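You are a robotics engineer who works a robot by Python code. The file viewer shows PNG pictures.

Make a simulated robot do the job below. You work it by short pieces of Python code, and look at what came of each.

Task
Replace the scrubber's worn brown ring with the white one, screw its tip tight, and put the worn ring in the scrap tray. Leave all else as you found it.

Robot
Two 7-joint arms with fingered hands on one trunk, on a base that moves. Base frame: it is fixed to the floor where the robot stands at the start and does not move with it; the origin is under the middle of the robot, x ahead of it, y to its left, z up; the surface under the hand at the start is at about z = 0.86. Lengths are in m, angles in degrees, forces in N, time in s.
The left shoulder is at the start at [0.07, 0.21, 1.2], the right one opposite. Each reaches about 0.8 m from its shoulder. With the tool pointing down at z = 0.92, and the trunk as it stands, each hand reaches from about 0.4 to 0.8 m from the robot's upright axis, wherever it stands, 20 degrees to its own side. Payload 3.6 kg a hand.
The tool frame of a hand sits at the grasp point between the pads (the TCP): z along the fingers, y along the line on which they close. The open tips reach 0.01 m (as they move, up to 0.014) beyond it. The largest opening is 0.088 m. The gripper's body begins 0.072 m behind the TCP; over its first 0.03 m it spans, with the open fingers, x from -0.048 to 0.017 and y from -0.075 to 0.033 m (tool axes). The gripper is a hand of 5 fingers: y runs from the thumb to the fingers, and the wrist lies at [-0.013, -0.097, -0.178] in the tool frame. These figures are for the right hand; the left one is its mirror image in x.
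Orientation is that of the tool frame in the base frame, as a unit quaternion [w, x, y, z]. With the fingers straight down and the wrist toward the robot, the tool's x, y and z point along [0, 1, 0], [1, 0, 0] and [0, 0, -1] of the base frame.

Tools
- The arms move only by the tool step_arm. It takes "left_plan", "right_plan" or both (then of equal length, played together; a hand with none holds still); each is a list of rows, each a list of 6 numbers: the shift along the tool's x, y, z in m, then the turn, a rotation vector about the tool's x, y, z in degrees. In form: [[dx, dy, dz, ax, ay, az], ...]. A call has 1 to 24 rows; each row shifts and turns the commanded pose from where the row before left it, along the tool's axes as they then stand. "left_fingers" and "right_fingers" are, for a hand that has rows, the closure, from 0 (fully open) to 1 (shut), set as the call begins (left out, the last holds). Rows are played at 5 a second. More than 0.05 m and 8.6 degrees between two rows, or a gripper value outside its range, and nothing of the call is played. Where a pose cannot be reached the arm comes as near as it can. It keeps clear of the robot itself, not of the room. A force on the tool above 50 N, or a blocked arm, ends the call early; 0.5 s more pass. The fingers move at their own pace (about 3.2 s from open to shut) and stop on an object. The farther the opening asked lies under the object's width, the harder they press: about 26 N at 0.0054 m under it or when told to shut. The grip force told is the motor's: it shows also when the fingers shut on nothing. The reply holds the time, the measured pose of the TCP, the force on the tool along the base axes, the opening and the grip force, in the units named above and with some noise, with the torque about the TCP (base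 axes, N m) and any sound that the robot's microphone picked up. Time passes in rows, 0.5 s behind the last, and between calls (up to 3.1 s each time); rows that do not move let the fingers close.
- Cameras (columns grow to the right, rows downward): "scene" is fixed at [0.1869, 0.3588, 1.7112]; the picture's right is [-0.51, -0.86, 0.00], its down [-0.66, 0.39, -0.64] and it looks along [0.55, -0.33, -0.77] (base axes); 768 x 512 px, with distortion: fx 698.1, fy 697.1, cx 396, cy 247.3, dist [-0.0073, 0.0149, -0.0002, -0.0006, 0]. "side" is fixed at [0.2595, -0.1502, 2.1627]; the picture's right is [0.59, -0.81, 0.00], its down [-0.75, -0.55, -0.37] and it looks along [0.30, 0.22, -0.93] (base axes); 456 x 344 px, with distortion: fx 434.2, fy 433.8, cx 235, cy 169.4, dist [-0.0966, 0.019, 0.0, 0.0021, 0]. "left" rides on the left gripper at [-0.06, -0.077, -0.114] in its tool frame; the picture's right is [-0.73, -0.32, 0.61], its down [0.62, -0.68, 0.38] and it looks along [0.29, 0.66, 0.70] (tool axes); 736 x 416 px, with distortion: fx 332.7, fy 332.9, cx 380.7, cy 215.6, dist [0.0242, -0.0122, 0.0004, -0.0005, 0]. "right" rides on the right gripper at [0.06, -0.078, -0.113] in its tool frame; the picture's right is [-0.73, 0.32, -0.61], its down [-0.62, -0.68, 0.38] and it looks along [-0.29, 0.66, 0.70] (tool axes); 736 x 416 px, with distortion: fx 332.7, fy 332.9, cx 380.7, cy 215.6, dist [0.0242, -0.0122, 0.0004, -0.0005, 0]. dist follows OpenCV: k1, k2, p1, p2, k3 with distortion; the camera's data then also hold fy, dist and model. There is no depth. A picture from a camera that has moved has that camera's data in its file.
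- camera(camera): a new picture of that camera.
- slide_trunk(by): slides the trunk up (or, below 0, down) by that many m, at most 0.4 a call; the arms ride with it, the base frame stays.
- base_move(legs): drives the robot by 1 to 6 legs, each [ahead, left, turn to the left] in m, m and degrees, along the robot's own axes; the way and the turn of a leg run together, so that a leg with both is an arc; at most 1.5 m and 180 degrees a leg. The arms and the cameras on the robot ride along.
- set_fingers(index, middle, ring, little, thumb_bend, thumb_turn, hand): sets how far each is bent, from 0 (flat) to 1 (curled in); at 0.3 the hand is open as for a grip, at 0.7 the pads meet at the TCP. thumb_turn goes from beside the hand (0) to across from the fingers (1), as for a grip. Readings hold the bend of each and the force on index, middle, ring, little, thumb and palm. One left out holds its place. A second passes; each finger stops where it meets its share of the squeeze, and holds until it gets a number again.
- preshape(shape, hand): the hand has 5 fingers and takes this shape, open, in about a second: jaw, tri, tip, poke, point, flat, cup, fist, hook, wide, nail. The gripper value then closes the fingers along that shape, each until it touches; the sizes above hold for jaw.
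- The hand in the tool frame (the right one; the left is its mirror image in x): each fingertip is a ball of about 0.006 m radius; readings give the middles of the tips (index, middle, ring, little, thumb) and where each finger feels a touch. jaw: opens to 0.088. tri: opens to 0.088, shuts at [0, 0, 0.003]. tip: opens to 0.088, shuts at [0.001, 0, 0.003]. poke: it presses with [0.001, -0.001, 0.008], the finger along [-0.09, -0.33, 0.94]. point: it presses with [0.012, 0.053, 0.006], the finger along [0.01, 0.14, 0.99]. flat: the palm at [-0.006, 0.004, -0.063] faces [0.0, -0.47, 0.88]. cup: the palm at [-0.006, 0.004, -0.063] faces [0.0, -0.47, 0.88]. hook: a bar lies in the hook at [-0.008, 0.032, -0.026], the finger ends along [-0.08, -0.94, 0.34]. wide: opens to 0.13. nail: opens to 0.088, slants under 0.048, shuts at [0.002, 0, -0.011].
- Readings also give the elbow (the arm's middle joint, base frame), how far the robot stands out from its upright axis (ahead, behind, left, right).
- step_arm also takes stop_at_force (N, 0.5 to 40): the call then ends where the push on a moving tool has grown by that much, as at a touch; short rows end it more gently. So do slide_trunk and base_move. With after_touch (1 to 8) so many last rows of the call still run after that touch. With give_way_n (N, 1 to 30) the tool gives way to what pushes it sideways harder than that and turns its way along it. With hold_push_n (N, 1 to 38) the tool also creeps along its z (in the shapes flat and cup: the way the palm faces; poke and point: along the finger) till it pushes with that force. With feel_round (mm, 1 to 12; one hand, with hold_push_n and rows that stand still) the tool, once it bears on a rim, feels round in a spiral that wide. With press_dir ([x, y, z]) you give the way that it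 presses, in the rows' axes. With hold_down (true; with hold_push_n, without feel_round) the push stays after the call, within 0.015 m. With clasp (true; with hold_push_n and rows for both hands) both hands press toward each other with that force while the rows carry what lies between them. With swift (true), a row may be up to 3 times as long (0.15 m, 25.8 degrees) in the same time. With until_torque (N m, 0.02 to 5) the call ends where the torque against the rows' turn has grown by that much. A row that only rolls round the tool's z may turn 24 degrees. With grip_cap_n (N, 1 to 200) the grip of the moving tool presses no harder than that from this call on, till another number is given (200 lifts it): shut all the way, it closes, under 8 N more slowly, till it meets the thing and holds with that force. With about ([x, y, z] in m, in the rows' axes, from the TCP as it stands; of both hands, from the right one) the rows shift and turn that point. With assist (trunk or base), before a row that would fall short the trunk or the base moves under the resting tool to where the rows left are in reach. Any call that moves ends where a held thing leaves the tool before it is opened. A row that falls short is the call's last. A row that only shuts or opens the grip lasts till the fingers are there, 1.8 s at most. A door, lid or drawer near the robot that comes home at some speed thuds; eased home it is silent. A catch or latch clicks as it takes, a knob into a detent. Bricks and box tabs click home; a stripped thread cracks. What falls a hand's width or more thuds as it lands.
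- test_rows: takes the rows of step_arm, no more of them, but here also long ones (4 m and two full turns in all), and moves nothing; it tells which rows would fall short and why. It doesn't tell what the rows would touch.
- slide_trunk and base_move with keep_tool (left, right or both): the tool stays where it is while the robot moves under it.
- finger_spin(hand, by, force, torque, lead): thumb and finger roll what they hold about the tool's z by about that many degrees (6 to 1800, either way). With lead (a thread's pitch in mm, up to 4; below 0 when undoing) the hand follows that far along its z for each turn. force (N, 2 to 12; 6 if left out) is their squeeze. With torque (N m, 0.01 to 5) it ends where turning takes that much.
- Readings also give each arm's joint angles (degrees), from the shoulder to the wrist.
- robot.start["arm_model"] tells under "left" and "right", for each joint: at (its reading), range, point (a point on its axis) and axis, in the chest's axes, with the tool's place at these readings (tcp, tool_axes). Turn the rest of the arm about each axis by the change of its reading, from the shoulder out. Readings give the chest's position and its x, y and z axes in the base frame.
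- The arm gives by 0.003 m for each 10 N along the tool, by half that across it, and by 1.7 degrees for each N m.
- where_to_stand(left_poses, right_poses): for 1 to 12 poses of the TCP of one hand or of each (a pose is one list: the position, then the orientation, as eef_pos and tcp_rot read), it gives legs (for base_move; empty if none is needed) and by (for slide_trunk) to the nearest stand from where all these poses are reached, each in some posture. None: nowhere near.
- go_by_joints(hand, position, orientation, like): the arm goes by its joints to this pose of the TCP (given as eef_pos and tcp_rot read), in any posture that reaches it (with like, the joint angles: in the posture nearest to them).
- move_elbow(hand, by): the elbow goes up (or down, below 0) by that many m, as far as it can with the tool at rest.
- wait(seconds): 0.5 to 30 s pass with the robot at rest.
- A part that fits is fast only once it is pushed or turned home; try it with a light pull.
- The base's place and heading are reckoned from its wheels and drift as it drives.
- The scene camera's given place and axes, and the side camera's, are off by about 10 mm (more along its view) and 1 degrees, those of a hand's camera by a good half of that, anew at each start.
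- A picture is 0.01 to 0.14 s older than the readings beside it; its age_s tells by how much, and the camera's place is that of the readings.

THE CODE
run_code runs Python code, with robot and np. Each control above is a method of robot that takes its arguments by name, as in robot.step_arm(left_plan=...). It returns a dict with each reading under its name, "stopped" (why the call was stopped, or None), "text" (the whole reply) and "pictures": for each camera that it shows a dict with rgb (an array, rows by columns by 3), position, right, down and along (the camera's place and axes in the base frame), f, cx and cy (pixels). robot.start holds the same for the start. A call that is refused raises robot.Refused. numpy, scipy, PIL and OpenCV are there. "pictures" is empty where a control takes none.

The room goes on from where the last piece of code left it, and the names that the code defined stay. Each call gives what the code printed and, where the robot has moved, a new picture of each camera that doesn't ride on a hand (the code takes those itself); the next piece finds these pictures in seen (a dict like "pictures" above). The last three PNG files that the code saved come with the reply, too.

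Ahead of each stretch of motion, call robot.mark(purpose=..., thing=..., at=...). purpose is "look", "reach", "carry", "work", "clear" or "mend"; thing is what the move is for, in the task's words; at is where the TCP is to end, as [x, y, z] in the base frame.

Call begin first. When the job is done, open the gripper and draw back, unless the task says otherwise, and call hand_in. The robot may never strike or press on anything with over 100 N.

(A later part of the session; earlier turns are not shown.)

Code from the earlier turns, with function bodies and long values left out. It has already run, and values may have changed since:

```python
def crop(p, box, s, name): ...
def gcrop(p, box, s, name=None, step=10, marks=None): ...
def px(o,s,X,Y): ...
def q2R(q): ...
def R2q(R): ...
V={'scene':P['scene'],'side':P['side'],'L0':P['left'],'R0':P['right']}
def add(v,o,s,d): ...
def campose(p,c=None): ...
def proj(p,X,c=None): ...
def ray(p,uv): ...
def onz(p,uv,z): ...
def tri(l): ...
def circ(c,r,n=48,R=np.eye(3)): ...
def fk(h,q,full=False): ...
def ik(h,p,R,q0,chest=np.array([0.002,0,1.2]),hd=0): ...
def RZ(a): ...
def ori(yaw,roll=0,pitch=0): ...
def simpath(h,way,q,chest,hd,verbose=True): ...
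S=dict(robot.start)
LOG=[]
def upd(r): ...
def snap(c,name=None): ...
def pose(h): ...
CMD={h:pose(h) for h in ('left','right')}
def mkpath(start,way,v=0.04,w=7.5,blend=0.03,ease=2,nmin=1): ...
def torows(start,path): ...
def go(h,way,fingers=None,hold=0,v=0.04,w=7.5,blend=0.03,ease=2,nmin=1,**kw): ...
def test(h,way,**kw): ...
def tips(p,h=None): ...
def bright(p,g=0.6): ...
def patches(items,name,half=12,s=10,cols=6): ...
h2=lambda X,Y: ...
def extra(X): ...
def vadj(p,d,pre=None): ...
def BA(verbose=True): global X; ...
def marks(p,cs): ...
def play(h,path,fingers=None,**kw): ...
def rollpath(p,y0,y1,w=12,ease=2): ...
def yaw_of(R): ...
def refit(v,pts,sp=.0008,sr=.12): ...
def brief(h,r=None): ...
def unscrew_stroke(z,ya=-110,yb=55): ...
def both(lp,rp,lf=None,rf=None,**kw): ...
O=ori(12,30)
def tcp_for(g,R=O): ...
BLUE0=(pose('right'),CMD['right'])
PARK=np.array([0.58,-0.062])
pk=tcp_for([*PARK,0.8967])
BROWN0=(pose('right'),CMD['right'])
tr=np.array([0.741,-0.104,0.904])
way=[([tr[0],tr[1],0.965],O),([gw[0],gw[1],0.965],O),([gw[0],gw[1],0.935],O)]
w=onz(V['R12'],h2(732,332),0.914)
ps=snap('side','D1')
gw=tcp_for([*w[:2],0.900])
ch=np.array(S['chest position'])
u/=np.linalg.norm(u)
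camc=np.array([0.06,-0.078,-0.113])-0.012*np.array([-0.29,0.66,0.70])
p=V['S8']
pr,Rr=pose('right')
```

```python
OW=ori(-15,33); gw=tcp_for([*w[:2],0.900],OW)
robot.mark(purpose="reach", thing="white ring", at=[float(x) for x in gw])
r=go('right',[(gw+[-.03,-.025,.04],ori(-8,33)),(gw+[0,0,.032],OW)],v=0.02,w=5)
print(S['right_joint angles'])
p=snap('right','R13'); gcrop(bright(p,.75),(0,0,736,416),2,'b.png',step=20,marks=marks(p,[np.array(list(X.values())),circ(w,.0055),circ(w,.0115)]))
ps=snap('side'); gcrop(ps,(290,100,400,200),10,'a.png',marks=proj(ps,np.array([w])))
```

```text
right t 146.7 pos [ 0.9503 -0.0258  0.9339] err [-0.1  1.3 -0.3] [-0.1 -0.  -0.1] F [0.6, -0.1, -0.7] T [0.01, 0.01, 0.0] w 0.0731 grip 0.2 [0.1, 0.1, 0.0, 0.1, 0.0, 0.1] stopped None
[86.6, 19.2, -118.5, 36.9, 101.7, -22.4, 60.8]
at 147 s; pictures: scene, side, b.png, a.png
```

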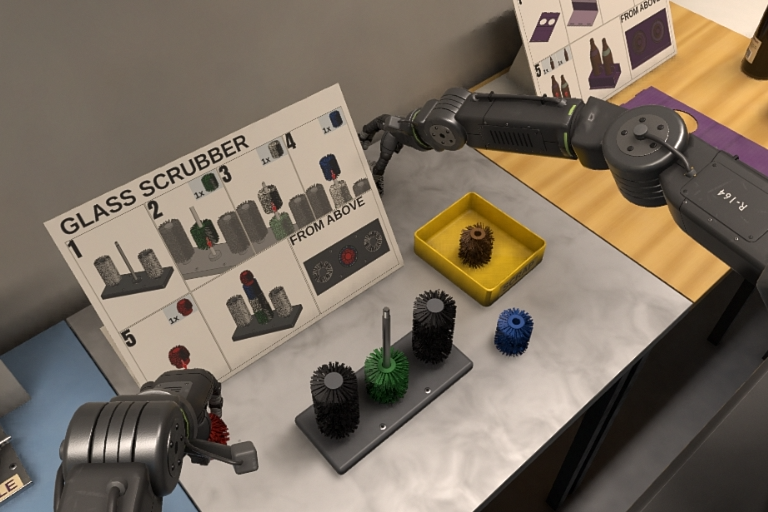

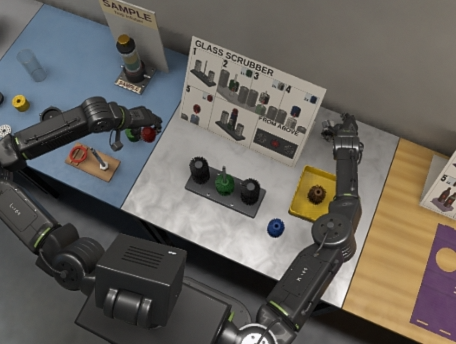

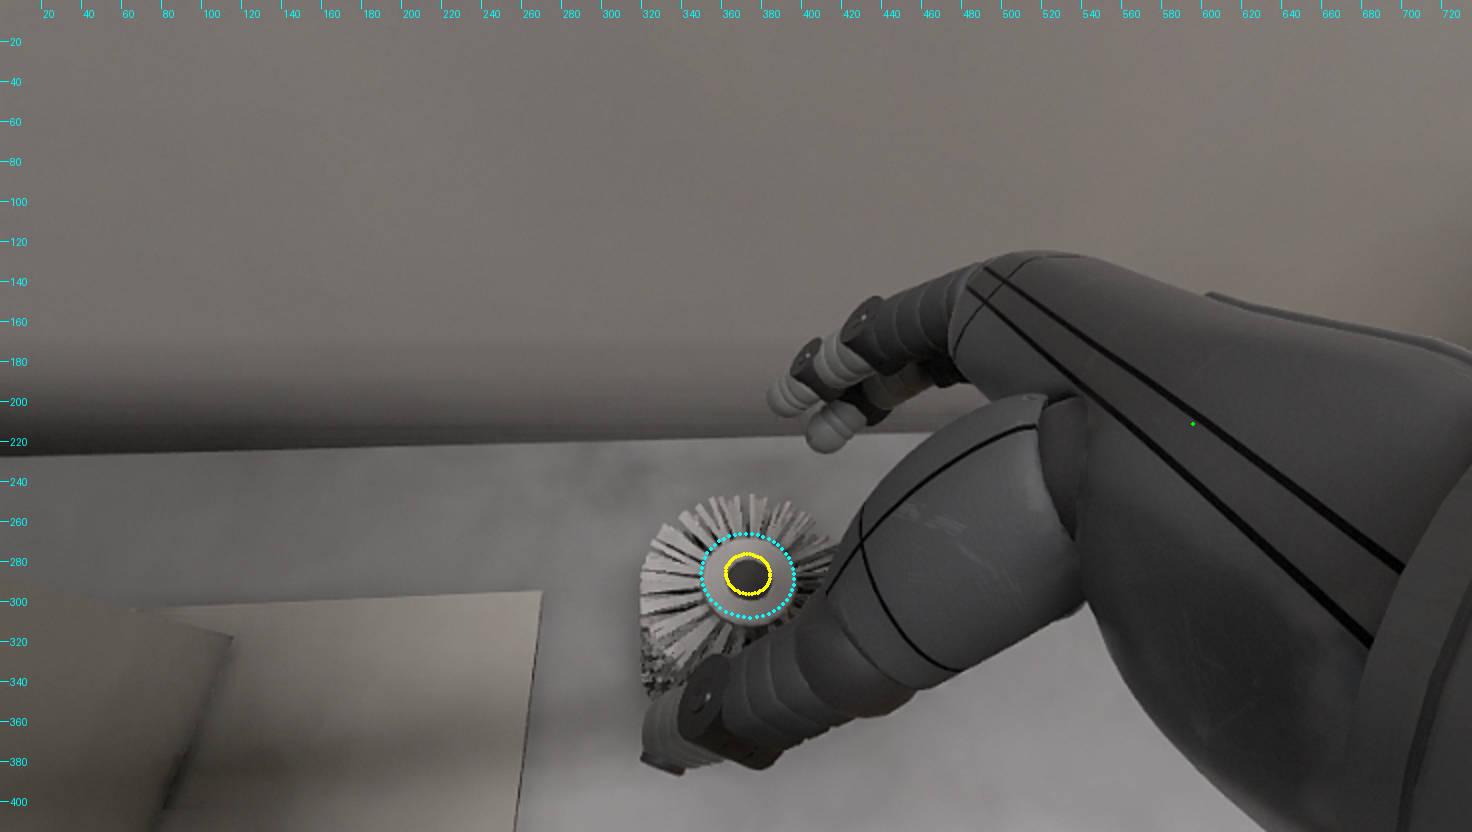

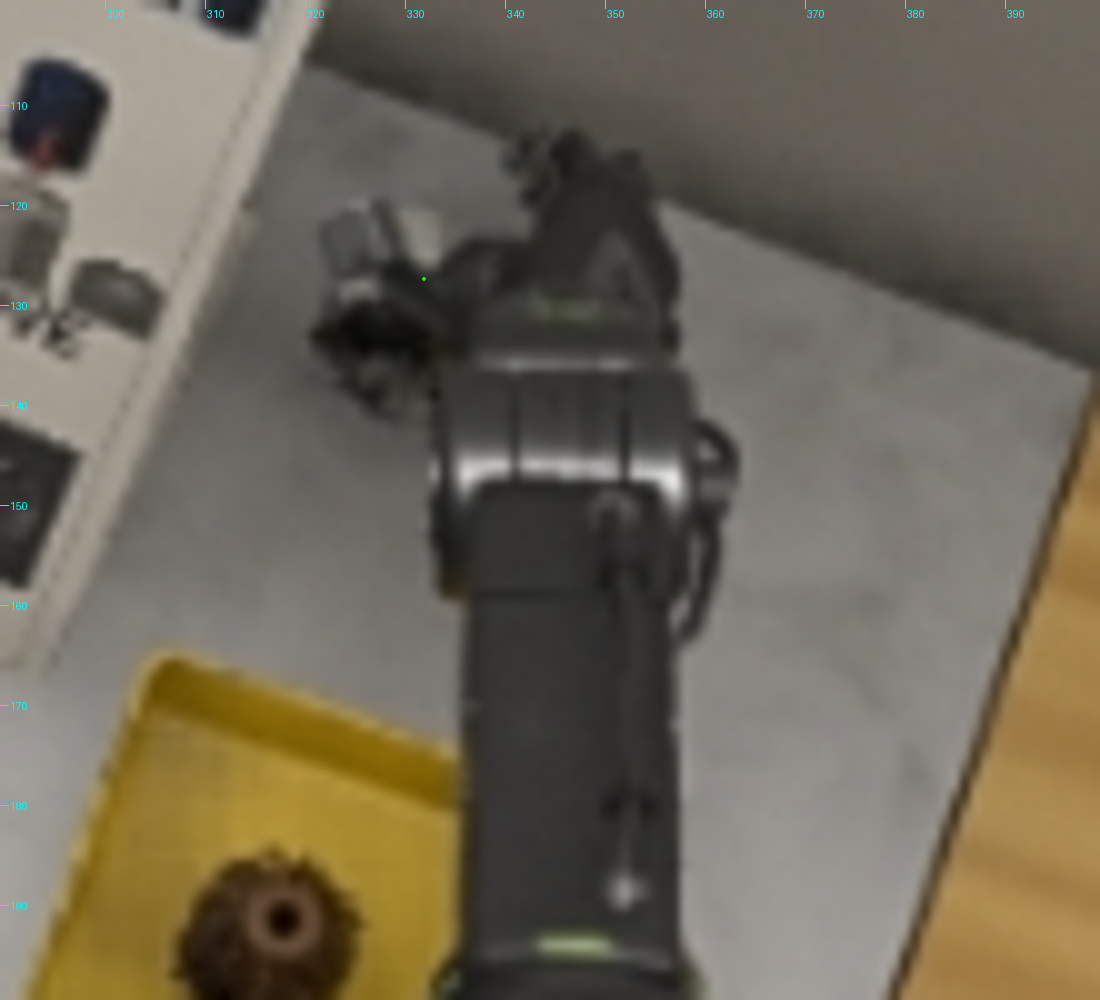

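```python
gw2=gw+[-.001,-.0006,-.0005]
r=go('right',[(gw2,OW)],v=0.012)
p=snap('right','R14'); gcrop(bright(p,.75),(290,170,490,370),6,'a.png',step=10,marks=marks(p,[circ(w,.0055),circ(w,.0115)]))
r=go('right',[],fingers=1.0,hold=3,grip_cap_n=16)
print(S['right_fingertips'])
WHITE0=(pose('right'),CMD['right'])
p=snap('right','R15'); gcrop(bright(p,.75),(290,170,490,370),6,'b.png',step=10,marks=marks(p,[circ(w,.0055),circ(w,.0115)]))
```

```text
right t 148.2 pos [ 0.9497 -0.0279  0.9014] err [ 0.3 -0.2 -0.3] [-0.1 -0.  -0. ] F [-0.1, -0.2, 0.4] T [0.02, 0.0, -0.01] w 0.0731 grip 0.0 [0.0, 0.0, 0.0, 0.0, 0.1, 0.1] stopped None
right t 150.5 pos [ 0.9498 -0.0281  0.9015] err [ 0.4 -0.4 -0.2] [-0.1 -0.  -0.1] F [0.2, -0.3, -0.4] T [-0.01, -0.02, 0.02] w 0.0437 grip 16.0 [8.1, 7.8, 0.1, 0.0, 15.9, 0.0] stopped None
   > right_mean force: [-0.11, -0.02, 0.11]
   > right_touch: [[0.0068, 0.0242, 0.0034], [-0.0075, 0.0242, 0.0041], -, -, [-0.0013, -0.0277, 0.0015]]
[[0.0086, 0.0273, 0.0032], [-0.0079, 0.028, 0.0027], [-0.0201, -0.0072, -0.0525], [-0.0306, -0.0056, -0.0568], [-0.0003, -0.0305, 0.0017]]
at 151 s; pictures: scene, side, a.png, b.png
```

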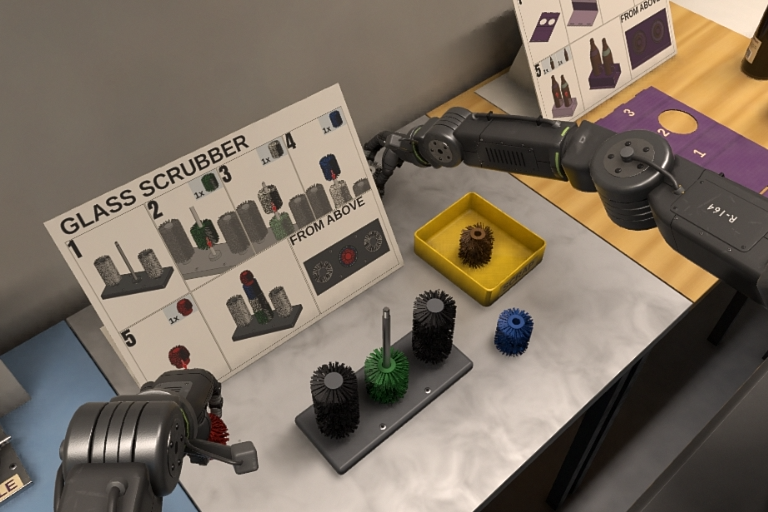

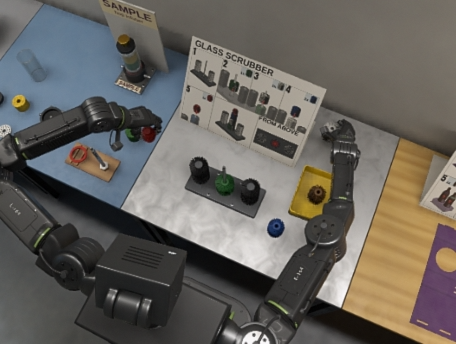

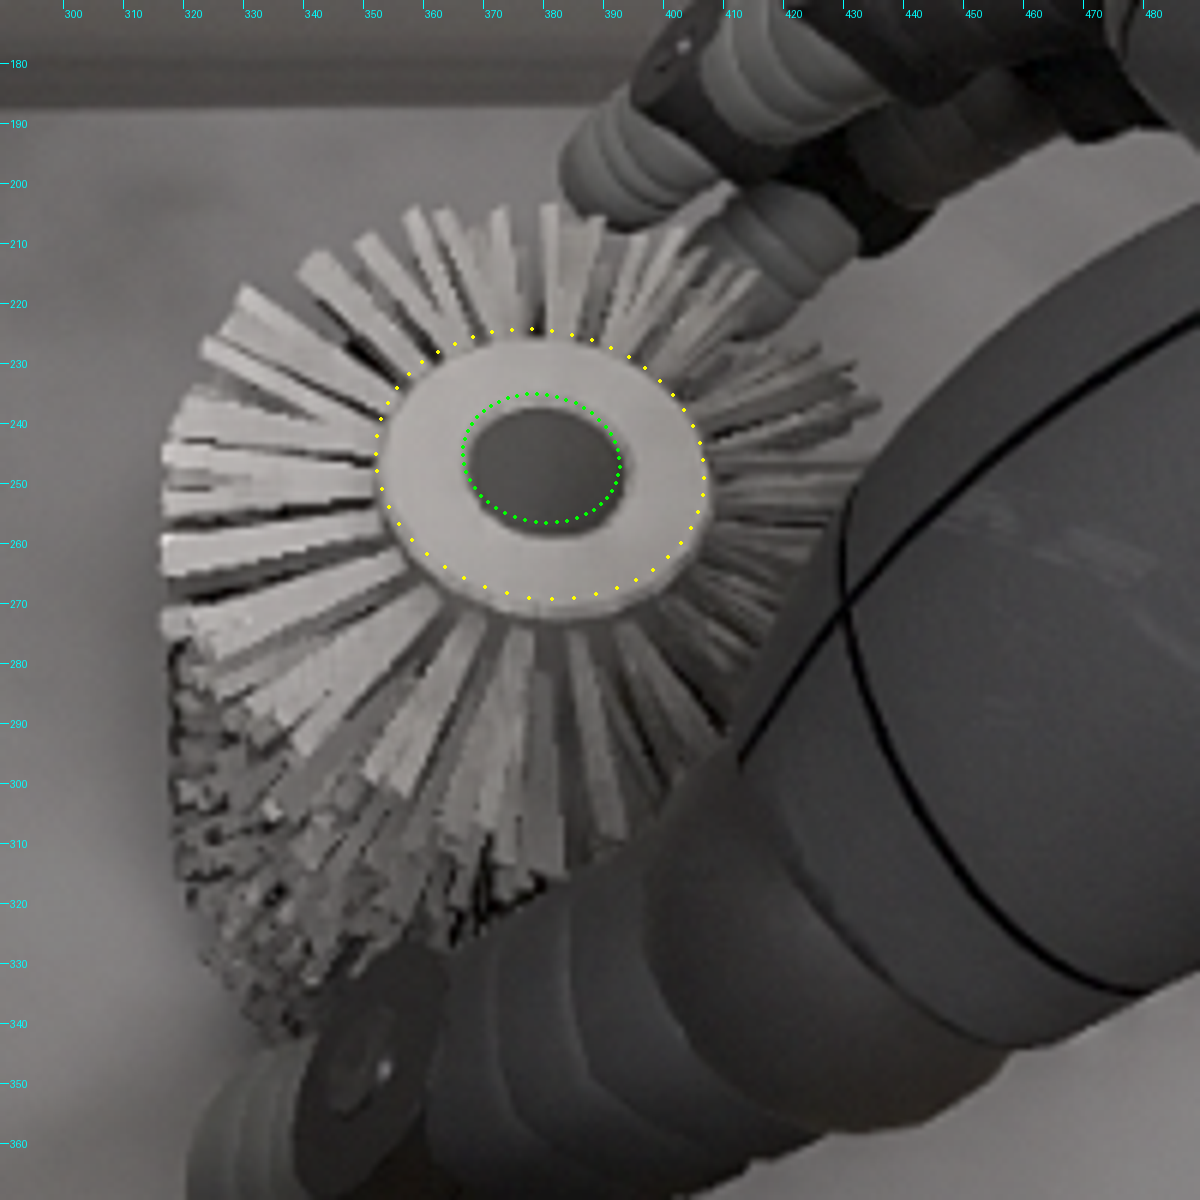

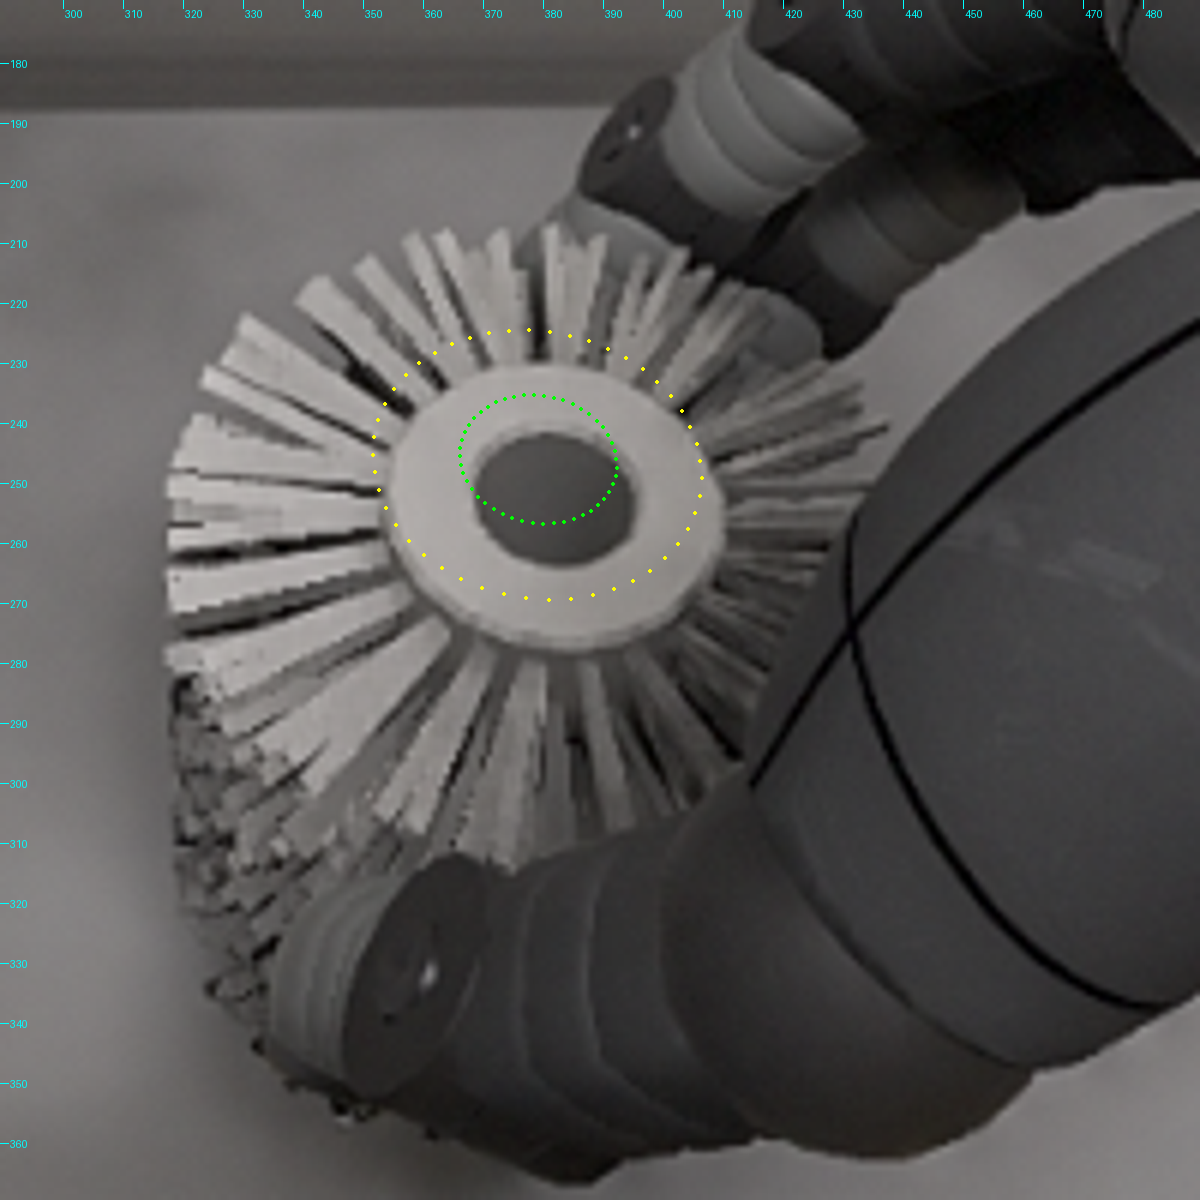

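```python
O3=ori(12,33)
def hole_in_tool(p,uv,h_above,Rn):
    s=p['S']; pr=np.array(s['right_eef_pos']); Rr=q2R(s['right_tcp_rot'])
    t,d=ray(vadj(p,np.zeros(6)),uv); t=Rn@Rr.T@(t-pr); d=Rn@Rr.T@d
    return t+d*(h_above-t[2])/d[2]
hw=hole_in_tool(V['R15'],px((290,170),6,555,500),0.0122,O3); print('white hole rel TCP',hw)
hb=hole_in_tool(V['R4'],px((150,150),3.5,817,336),0.0155,O); print('blue hole rel TCP',hb,hb+BLUE0[0][0])
hr=hole_in_tool(V['R9'],px((150,50),2.8,664,572),0.0113,O); print('brown hole rel TCP',hr,hr+BROWN0[0][0])
tgt=np.array([0.5925,0.1372,1.113])-[hw[0],hw[1],0]; print(tgt)
robot.mark(purpose="carry", thing="white ring", at=[float(tgt[0]),float(tgt[1]),0.984])
way=[(gw2+[-.003,-.005,.03],OW),([0.91,-0.07,0.97],ori(0,33)),([0.70,-0.06,1.13],O3),([tgt[0],tgt[1],1.135],O3),(tgt,O3)]
test('right',way)
r=go('right',way,v=0.035,w=6,blend=0.05,hold=2)
p=snap('right','R16'); gcrop(bright(p,.75),(150,150,550,416),3.5,'a.png',step=20,marks=marks(p,[np.array(list(X.values()))]))
p=snap('scene','S9'); gcrop(bright(p,.8),(345,240,435,340),12,'b.png',marks=marks(p,[np.array([[*X['red'][:2],z] for z in np.arange(1.0,1.14,.005)])]))
p=snap('side','D2'); gcrop(bright(p,.8),(195,135,255,195),14,'c.png',marks=marks(p,[np.array([[*X['red'][:2],z] for z in np.arange(1.0,1.14,.005)])]))
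```

```text
white hole rel TCP [-0.0033  0.0003  0.0122]
blue hole rel TCP [-0.003   0.0003  0.0155] [0.5924 0.1365 1.0484]
brown hole rel TCP [-0.0017 -0.0021  0.0113] [0.592  0.1348 0.9935]
[0.5958 0.1369 1.113 ]
18 every row is in reach
right fingertips at the last pose, as now bent (base frame): [[0.62, 0.152, 1.114], [0.624, 0.139, 1.106], [0.598, 0.092, 1.145], [0.601, 0.082, 1.144], [0.565, 0.133, 1.111]]
right t 155.9 pos [0.5972 0.1371 1.1136] err [1.4 0.2 0.6] [-0.  -0.4 -0.2] F [-0.3, -0.3, -0.8] T [0.01, -0.02, 0.01] w 0.0433 grip 15.9 [7.7, 8.1, 0.0, 0.0, 16.0, 0.0] stopped None
   > right_mean force: [-0.02, 0.21, -0.59]
   > right_touch: [[0.0068, 0.0232, 0.0035], [-0.0072, 0.0236, 0.0035], -, -, [-0.0007, -0.0283, 0.002]]
at 156 s; pictures: scene, side, a.png, b.png, c.png
```

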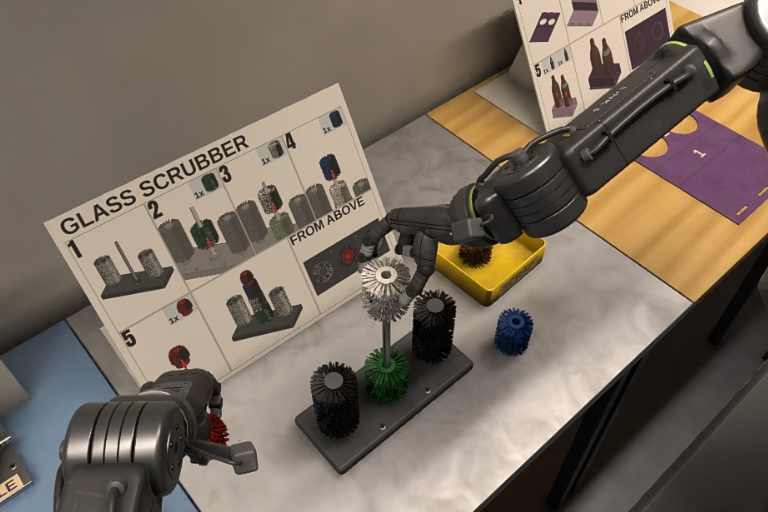

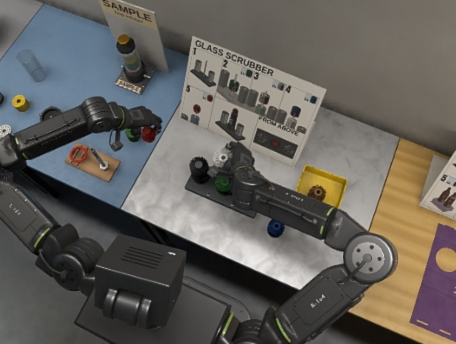

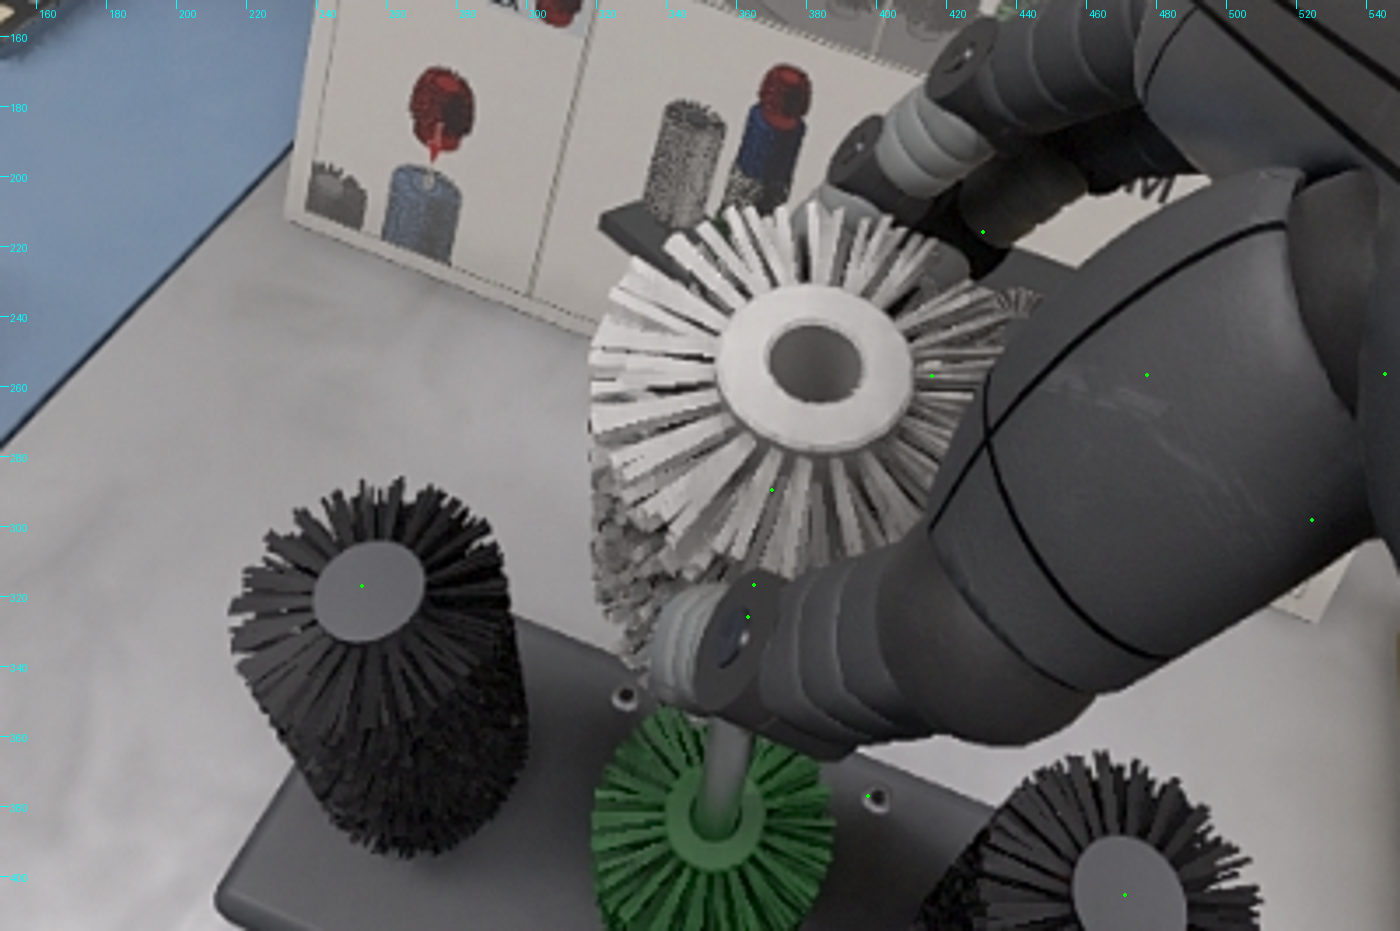

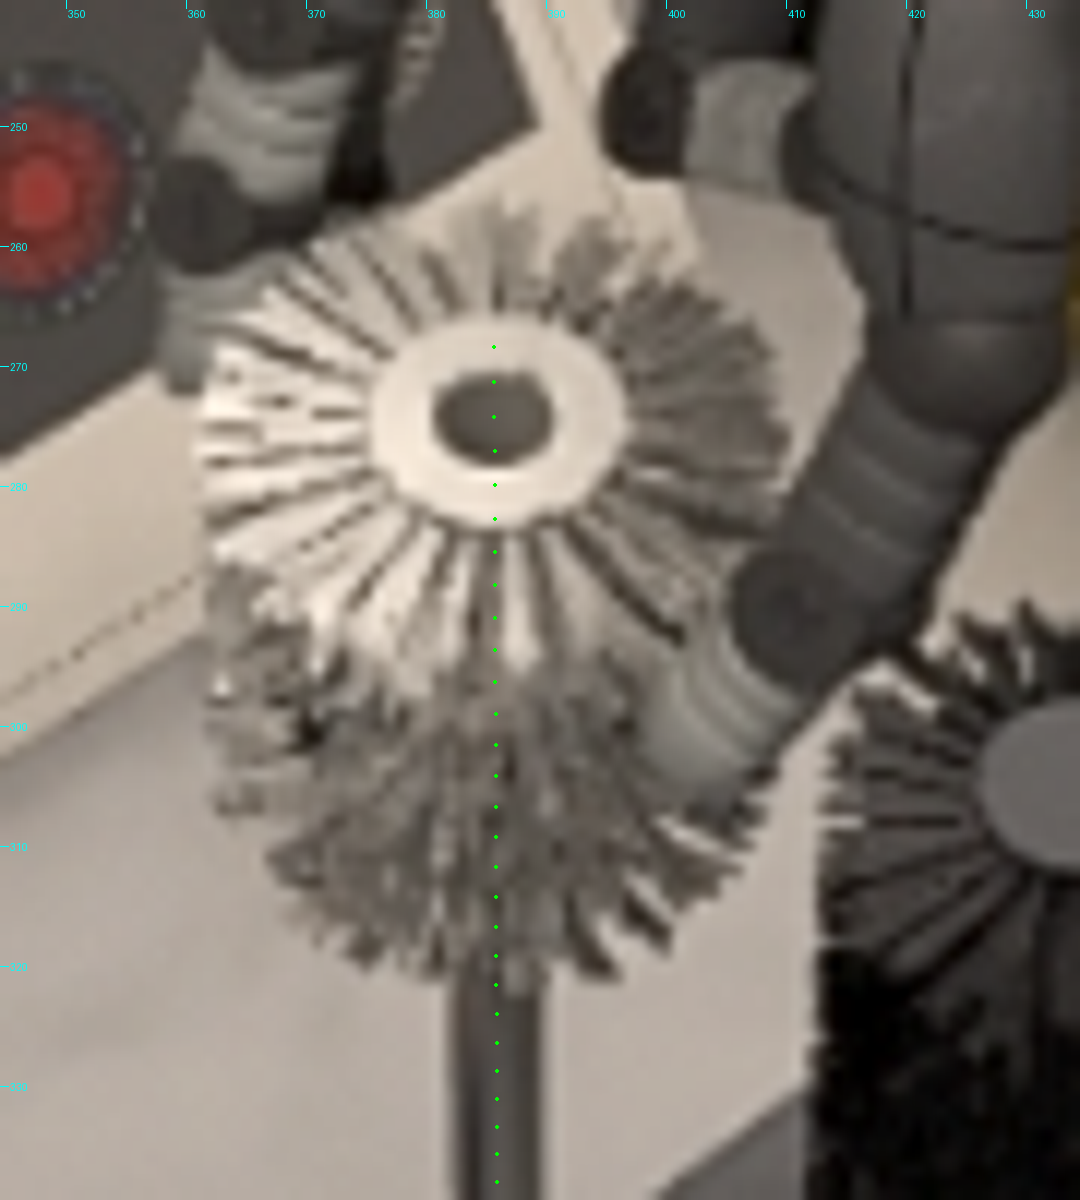

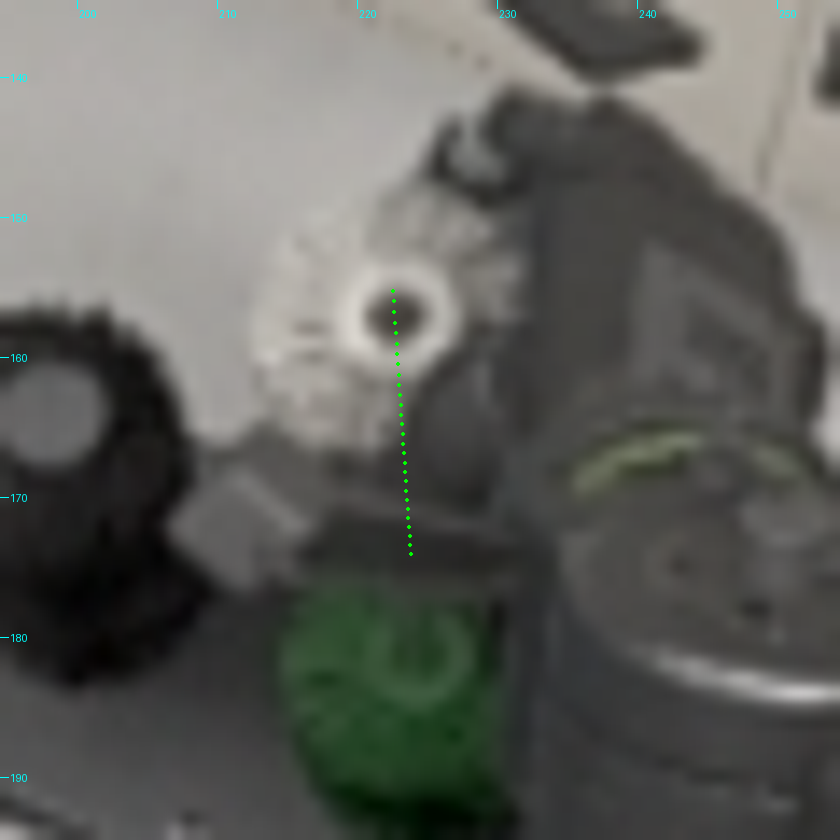

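```python
r=go('right',[([tgt[0],tgt[1],1.083],O3)],v=0.004,ease=1,stop_at_force=4,hold=3)
f=np.array(r.get('right_mean force',r['right_wrist_force']))
p=snap('right','R17'); gcrop(bright(p,.75),(150,150,550,416),3.5,'a.png',step=20)
```

```text
right t 158.6 pos [0.596  0.1378 1.0836] err [0.2 0.9 0.6] [-0.  -0.2 -0.1] F [-0.6, -0.9, -1.0] T [0.01, 0.01, 0.0] w 0.0433 grip 16.0 [7.7, 7.7, 0.0, 0.1, 16.0, 0.1] stopped None
   > right_mean force: [-0.75, -0.31, 0.09]
   > right_touch: [[0.0073, 0.0235, 0.0034], [-0.0067, 0.0239, 0.0041], -, -, [-0.0013, -0.0282, 0.0023]]
at 159 s; pictures: scene, side, a.png
```

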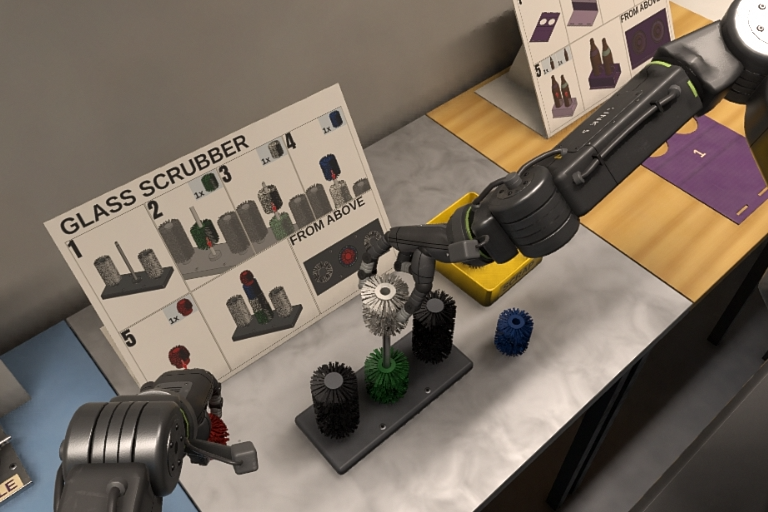

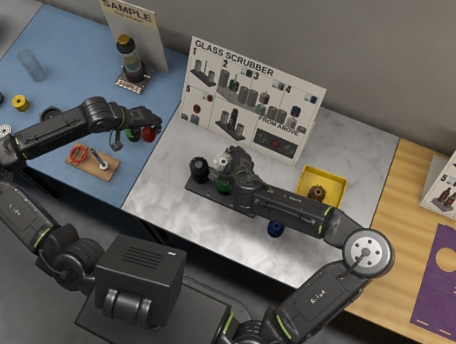

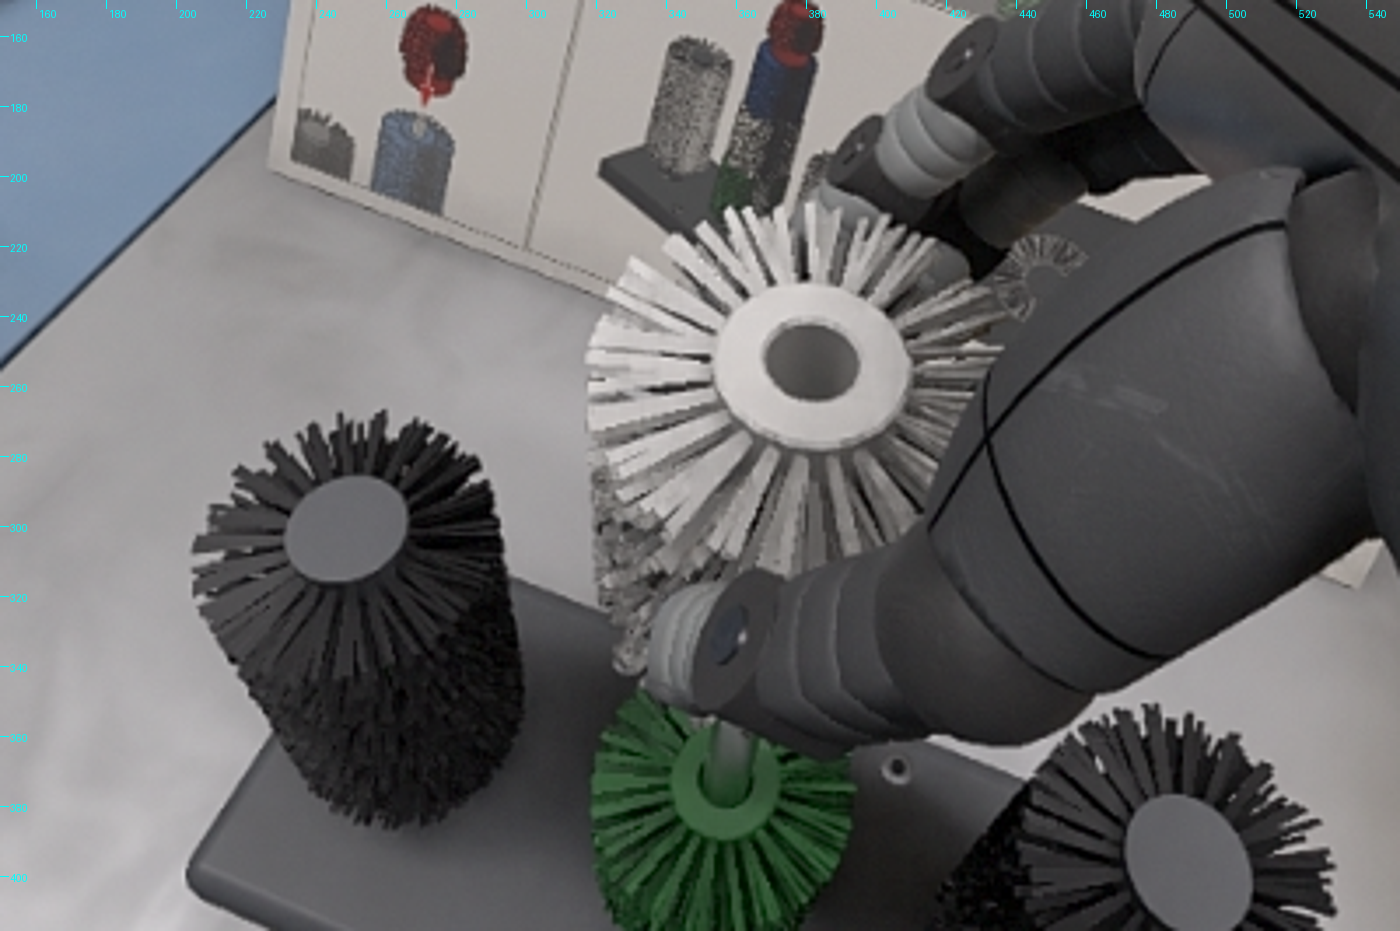

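```python
t2=np.array([tgt[0]-.0005,tgt[1]-.0006,0.984])
r=go('right',[([t2[0],t2[1],1.073],O3),(t2,O3)],v=0.005,ease=1,stop_at_force=6,hold=2,blend=0)
p=snap('right','R18'); gcrop(bright(p,.75),(150,50,650,416),2.8,'a.png',step=20)
p=snap('left'); gcrop(bright(p,.6),(480,0,736,200),5,'c.png')
```

```text
right t 163.4 pos [0.5949 0.1383 0.983 ] err [-0.4  2.  -1. ] [-0.1 -0.2  0.2] F [-1.4, -0.5, 1.2] T [-0.1, 0.01, 0.01] w 0.0432 grip 16.3 [7.4, 7.2, 0.1, 1.5, 16.1, 0.1] stopped None
   > right_mean force: [-1.83, -0.68, 1.22]
   > right_touch: [[0.0059, 0.0235, 0.0037], [-0.0079, 0.0241, 0.0046], -, [-0.0408, 0.0081, -0.0408], [-0.0011, -0.0277, 0.0022]]
at 163 s; pictures: scene, side, a.png, c.png
```

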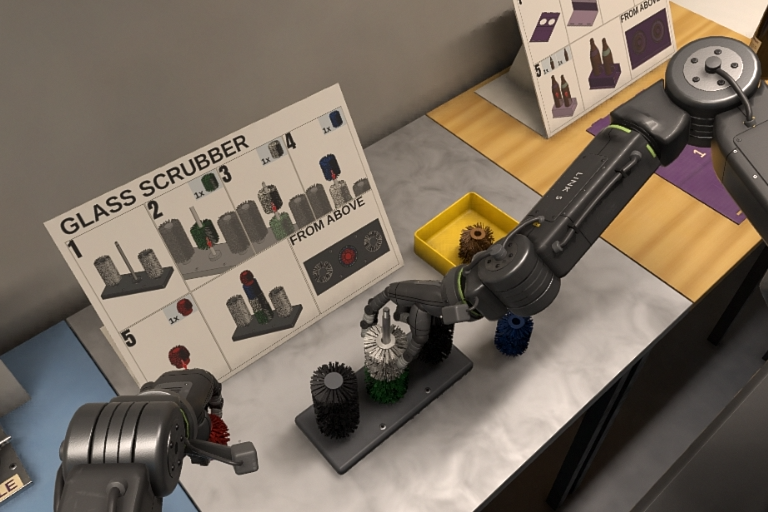

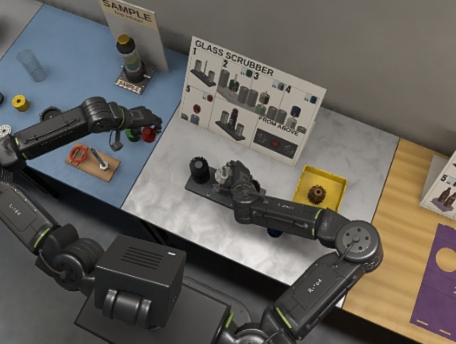

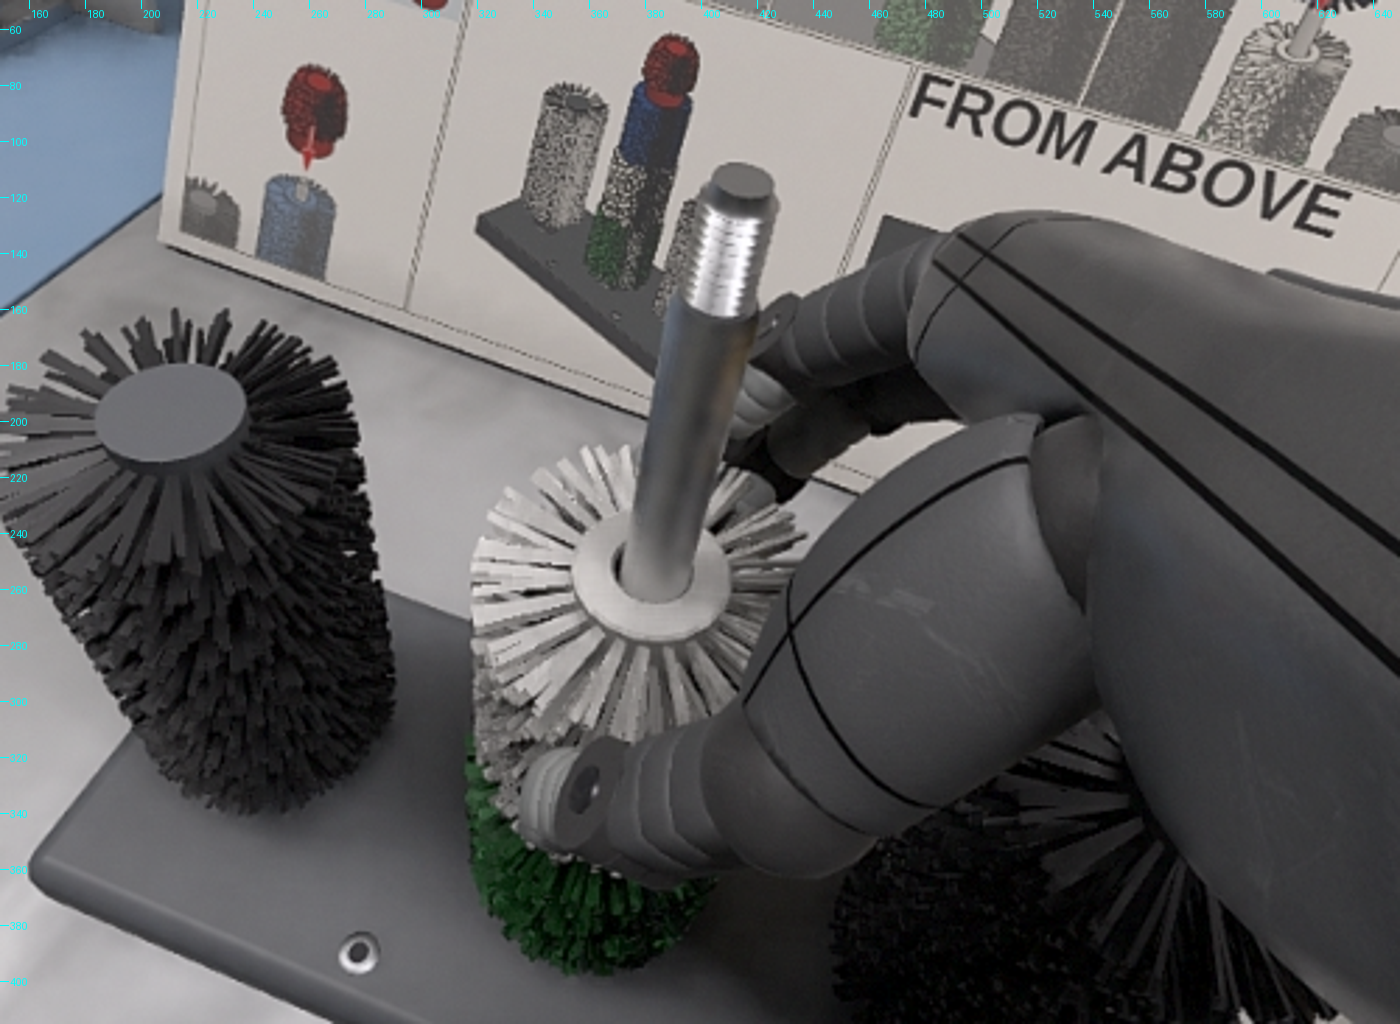

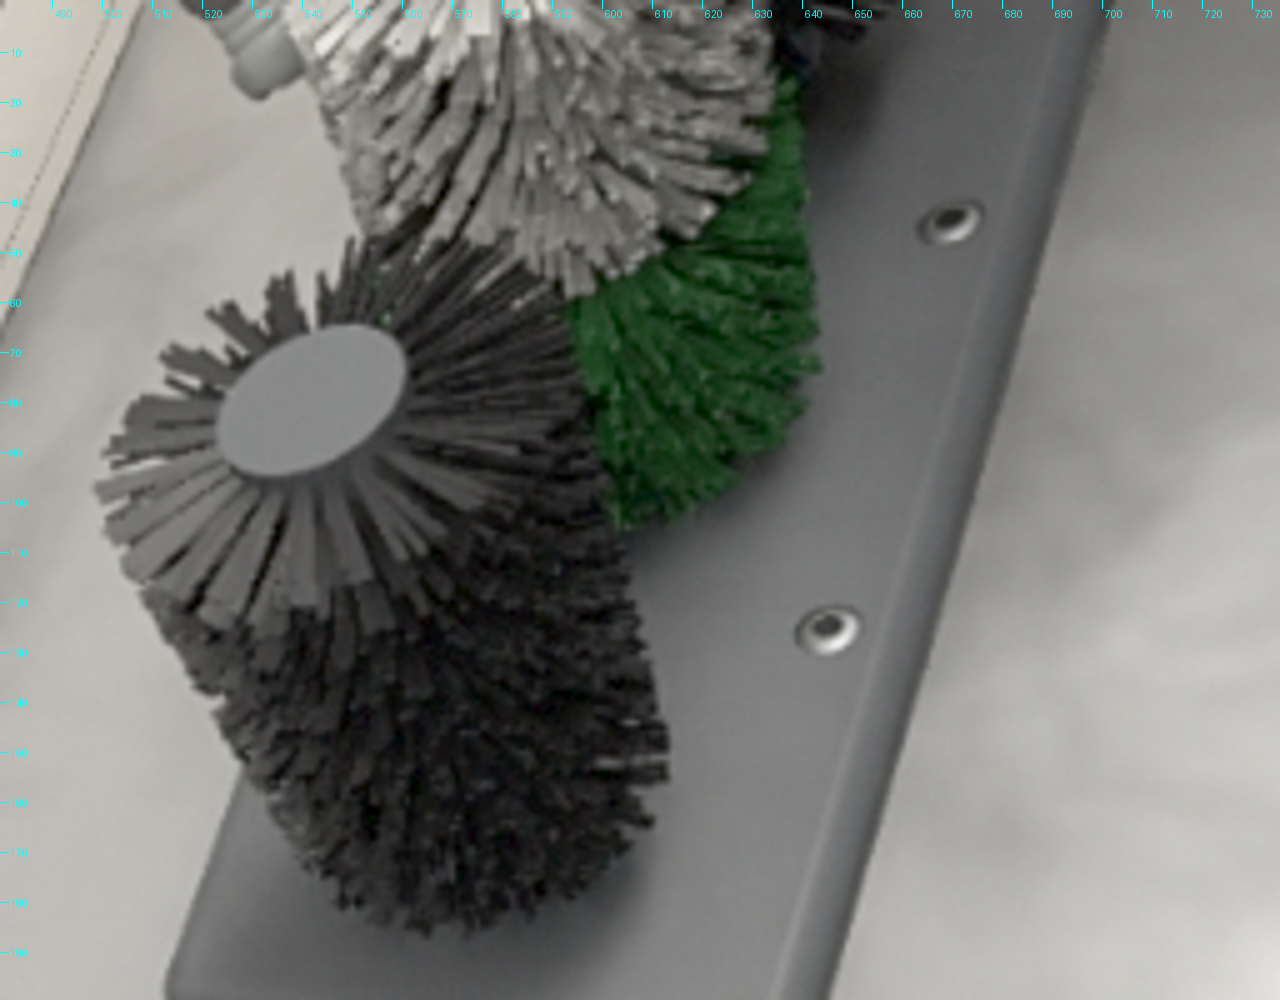

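```python
robot.mark(purpose="clear", thing="white ring", at=[float(x) for x in t2])
r=go('right',[],fingers=0.17,hold=1)
gb=np.array([pk[0],pk[1],0.898])
robot.mark(purpose="reach", thing="blue ring", at=[float(x) for x in gb])
r=go('right',[([t2[0],t2[1],1.045],O3),([gb[0],gb[1],1.04],O),(gb+[0,0,.037],O)],blend=0.04,v=0.035)
p=snap('right','R19'); ps=snap('scene','S10')
b=np.array([*PARK,0.9135])
gcrop(bright(p,.75),(290,200,490,400),5,'a.png',step=10,marks=marks(p,[circ(b,.0055),circ(b,.0115)]))
gcrop(bright(ps,.7),(340,280,560,420),6,'b.png',marks=marks(ps,[circ(b,.0115),circ([*X['red'][:2],.9938],.0115)]))
```

```text
right t 165.3 pos [0.5967 0.1376 0.9831] err [ 1.4  1.3 -0.9] [ 0.1 -0.3 -0.1] F [1.1, 0.6, 0.8] T [-0.07, 0.02, 0.04] w 0.0734 grip 0.0 [0.1, 0.1, 0.1, 0.4, 0.0, 0.1] stopped None
   > right_mean force: [-0.33, 0.33, 0.7]
   > right_touch: [-, -, -, [-0.0438, 0.0119, -0.0437], -]
right t 169.1 pos [ 0.5818 -0.0619  0.9335] err [ 0.6  1.8 -1.5] [-0.   0.1  0.2] F [0.2, -0.4, -1.1] T [-0.04, -0.02, -0.04] w 0.0734 grip 0.1 [0.1, 0.1, 0.1, 0.0, 0.0, 0.0] stopped None
at 169 s; pictures: scene, side, a.png, b.png
```

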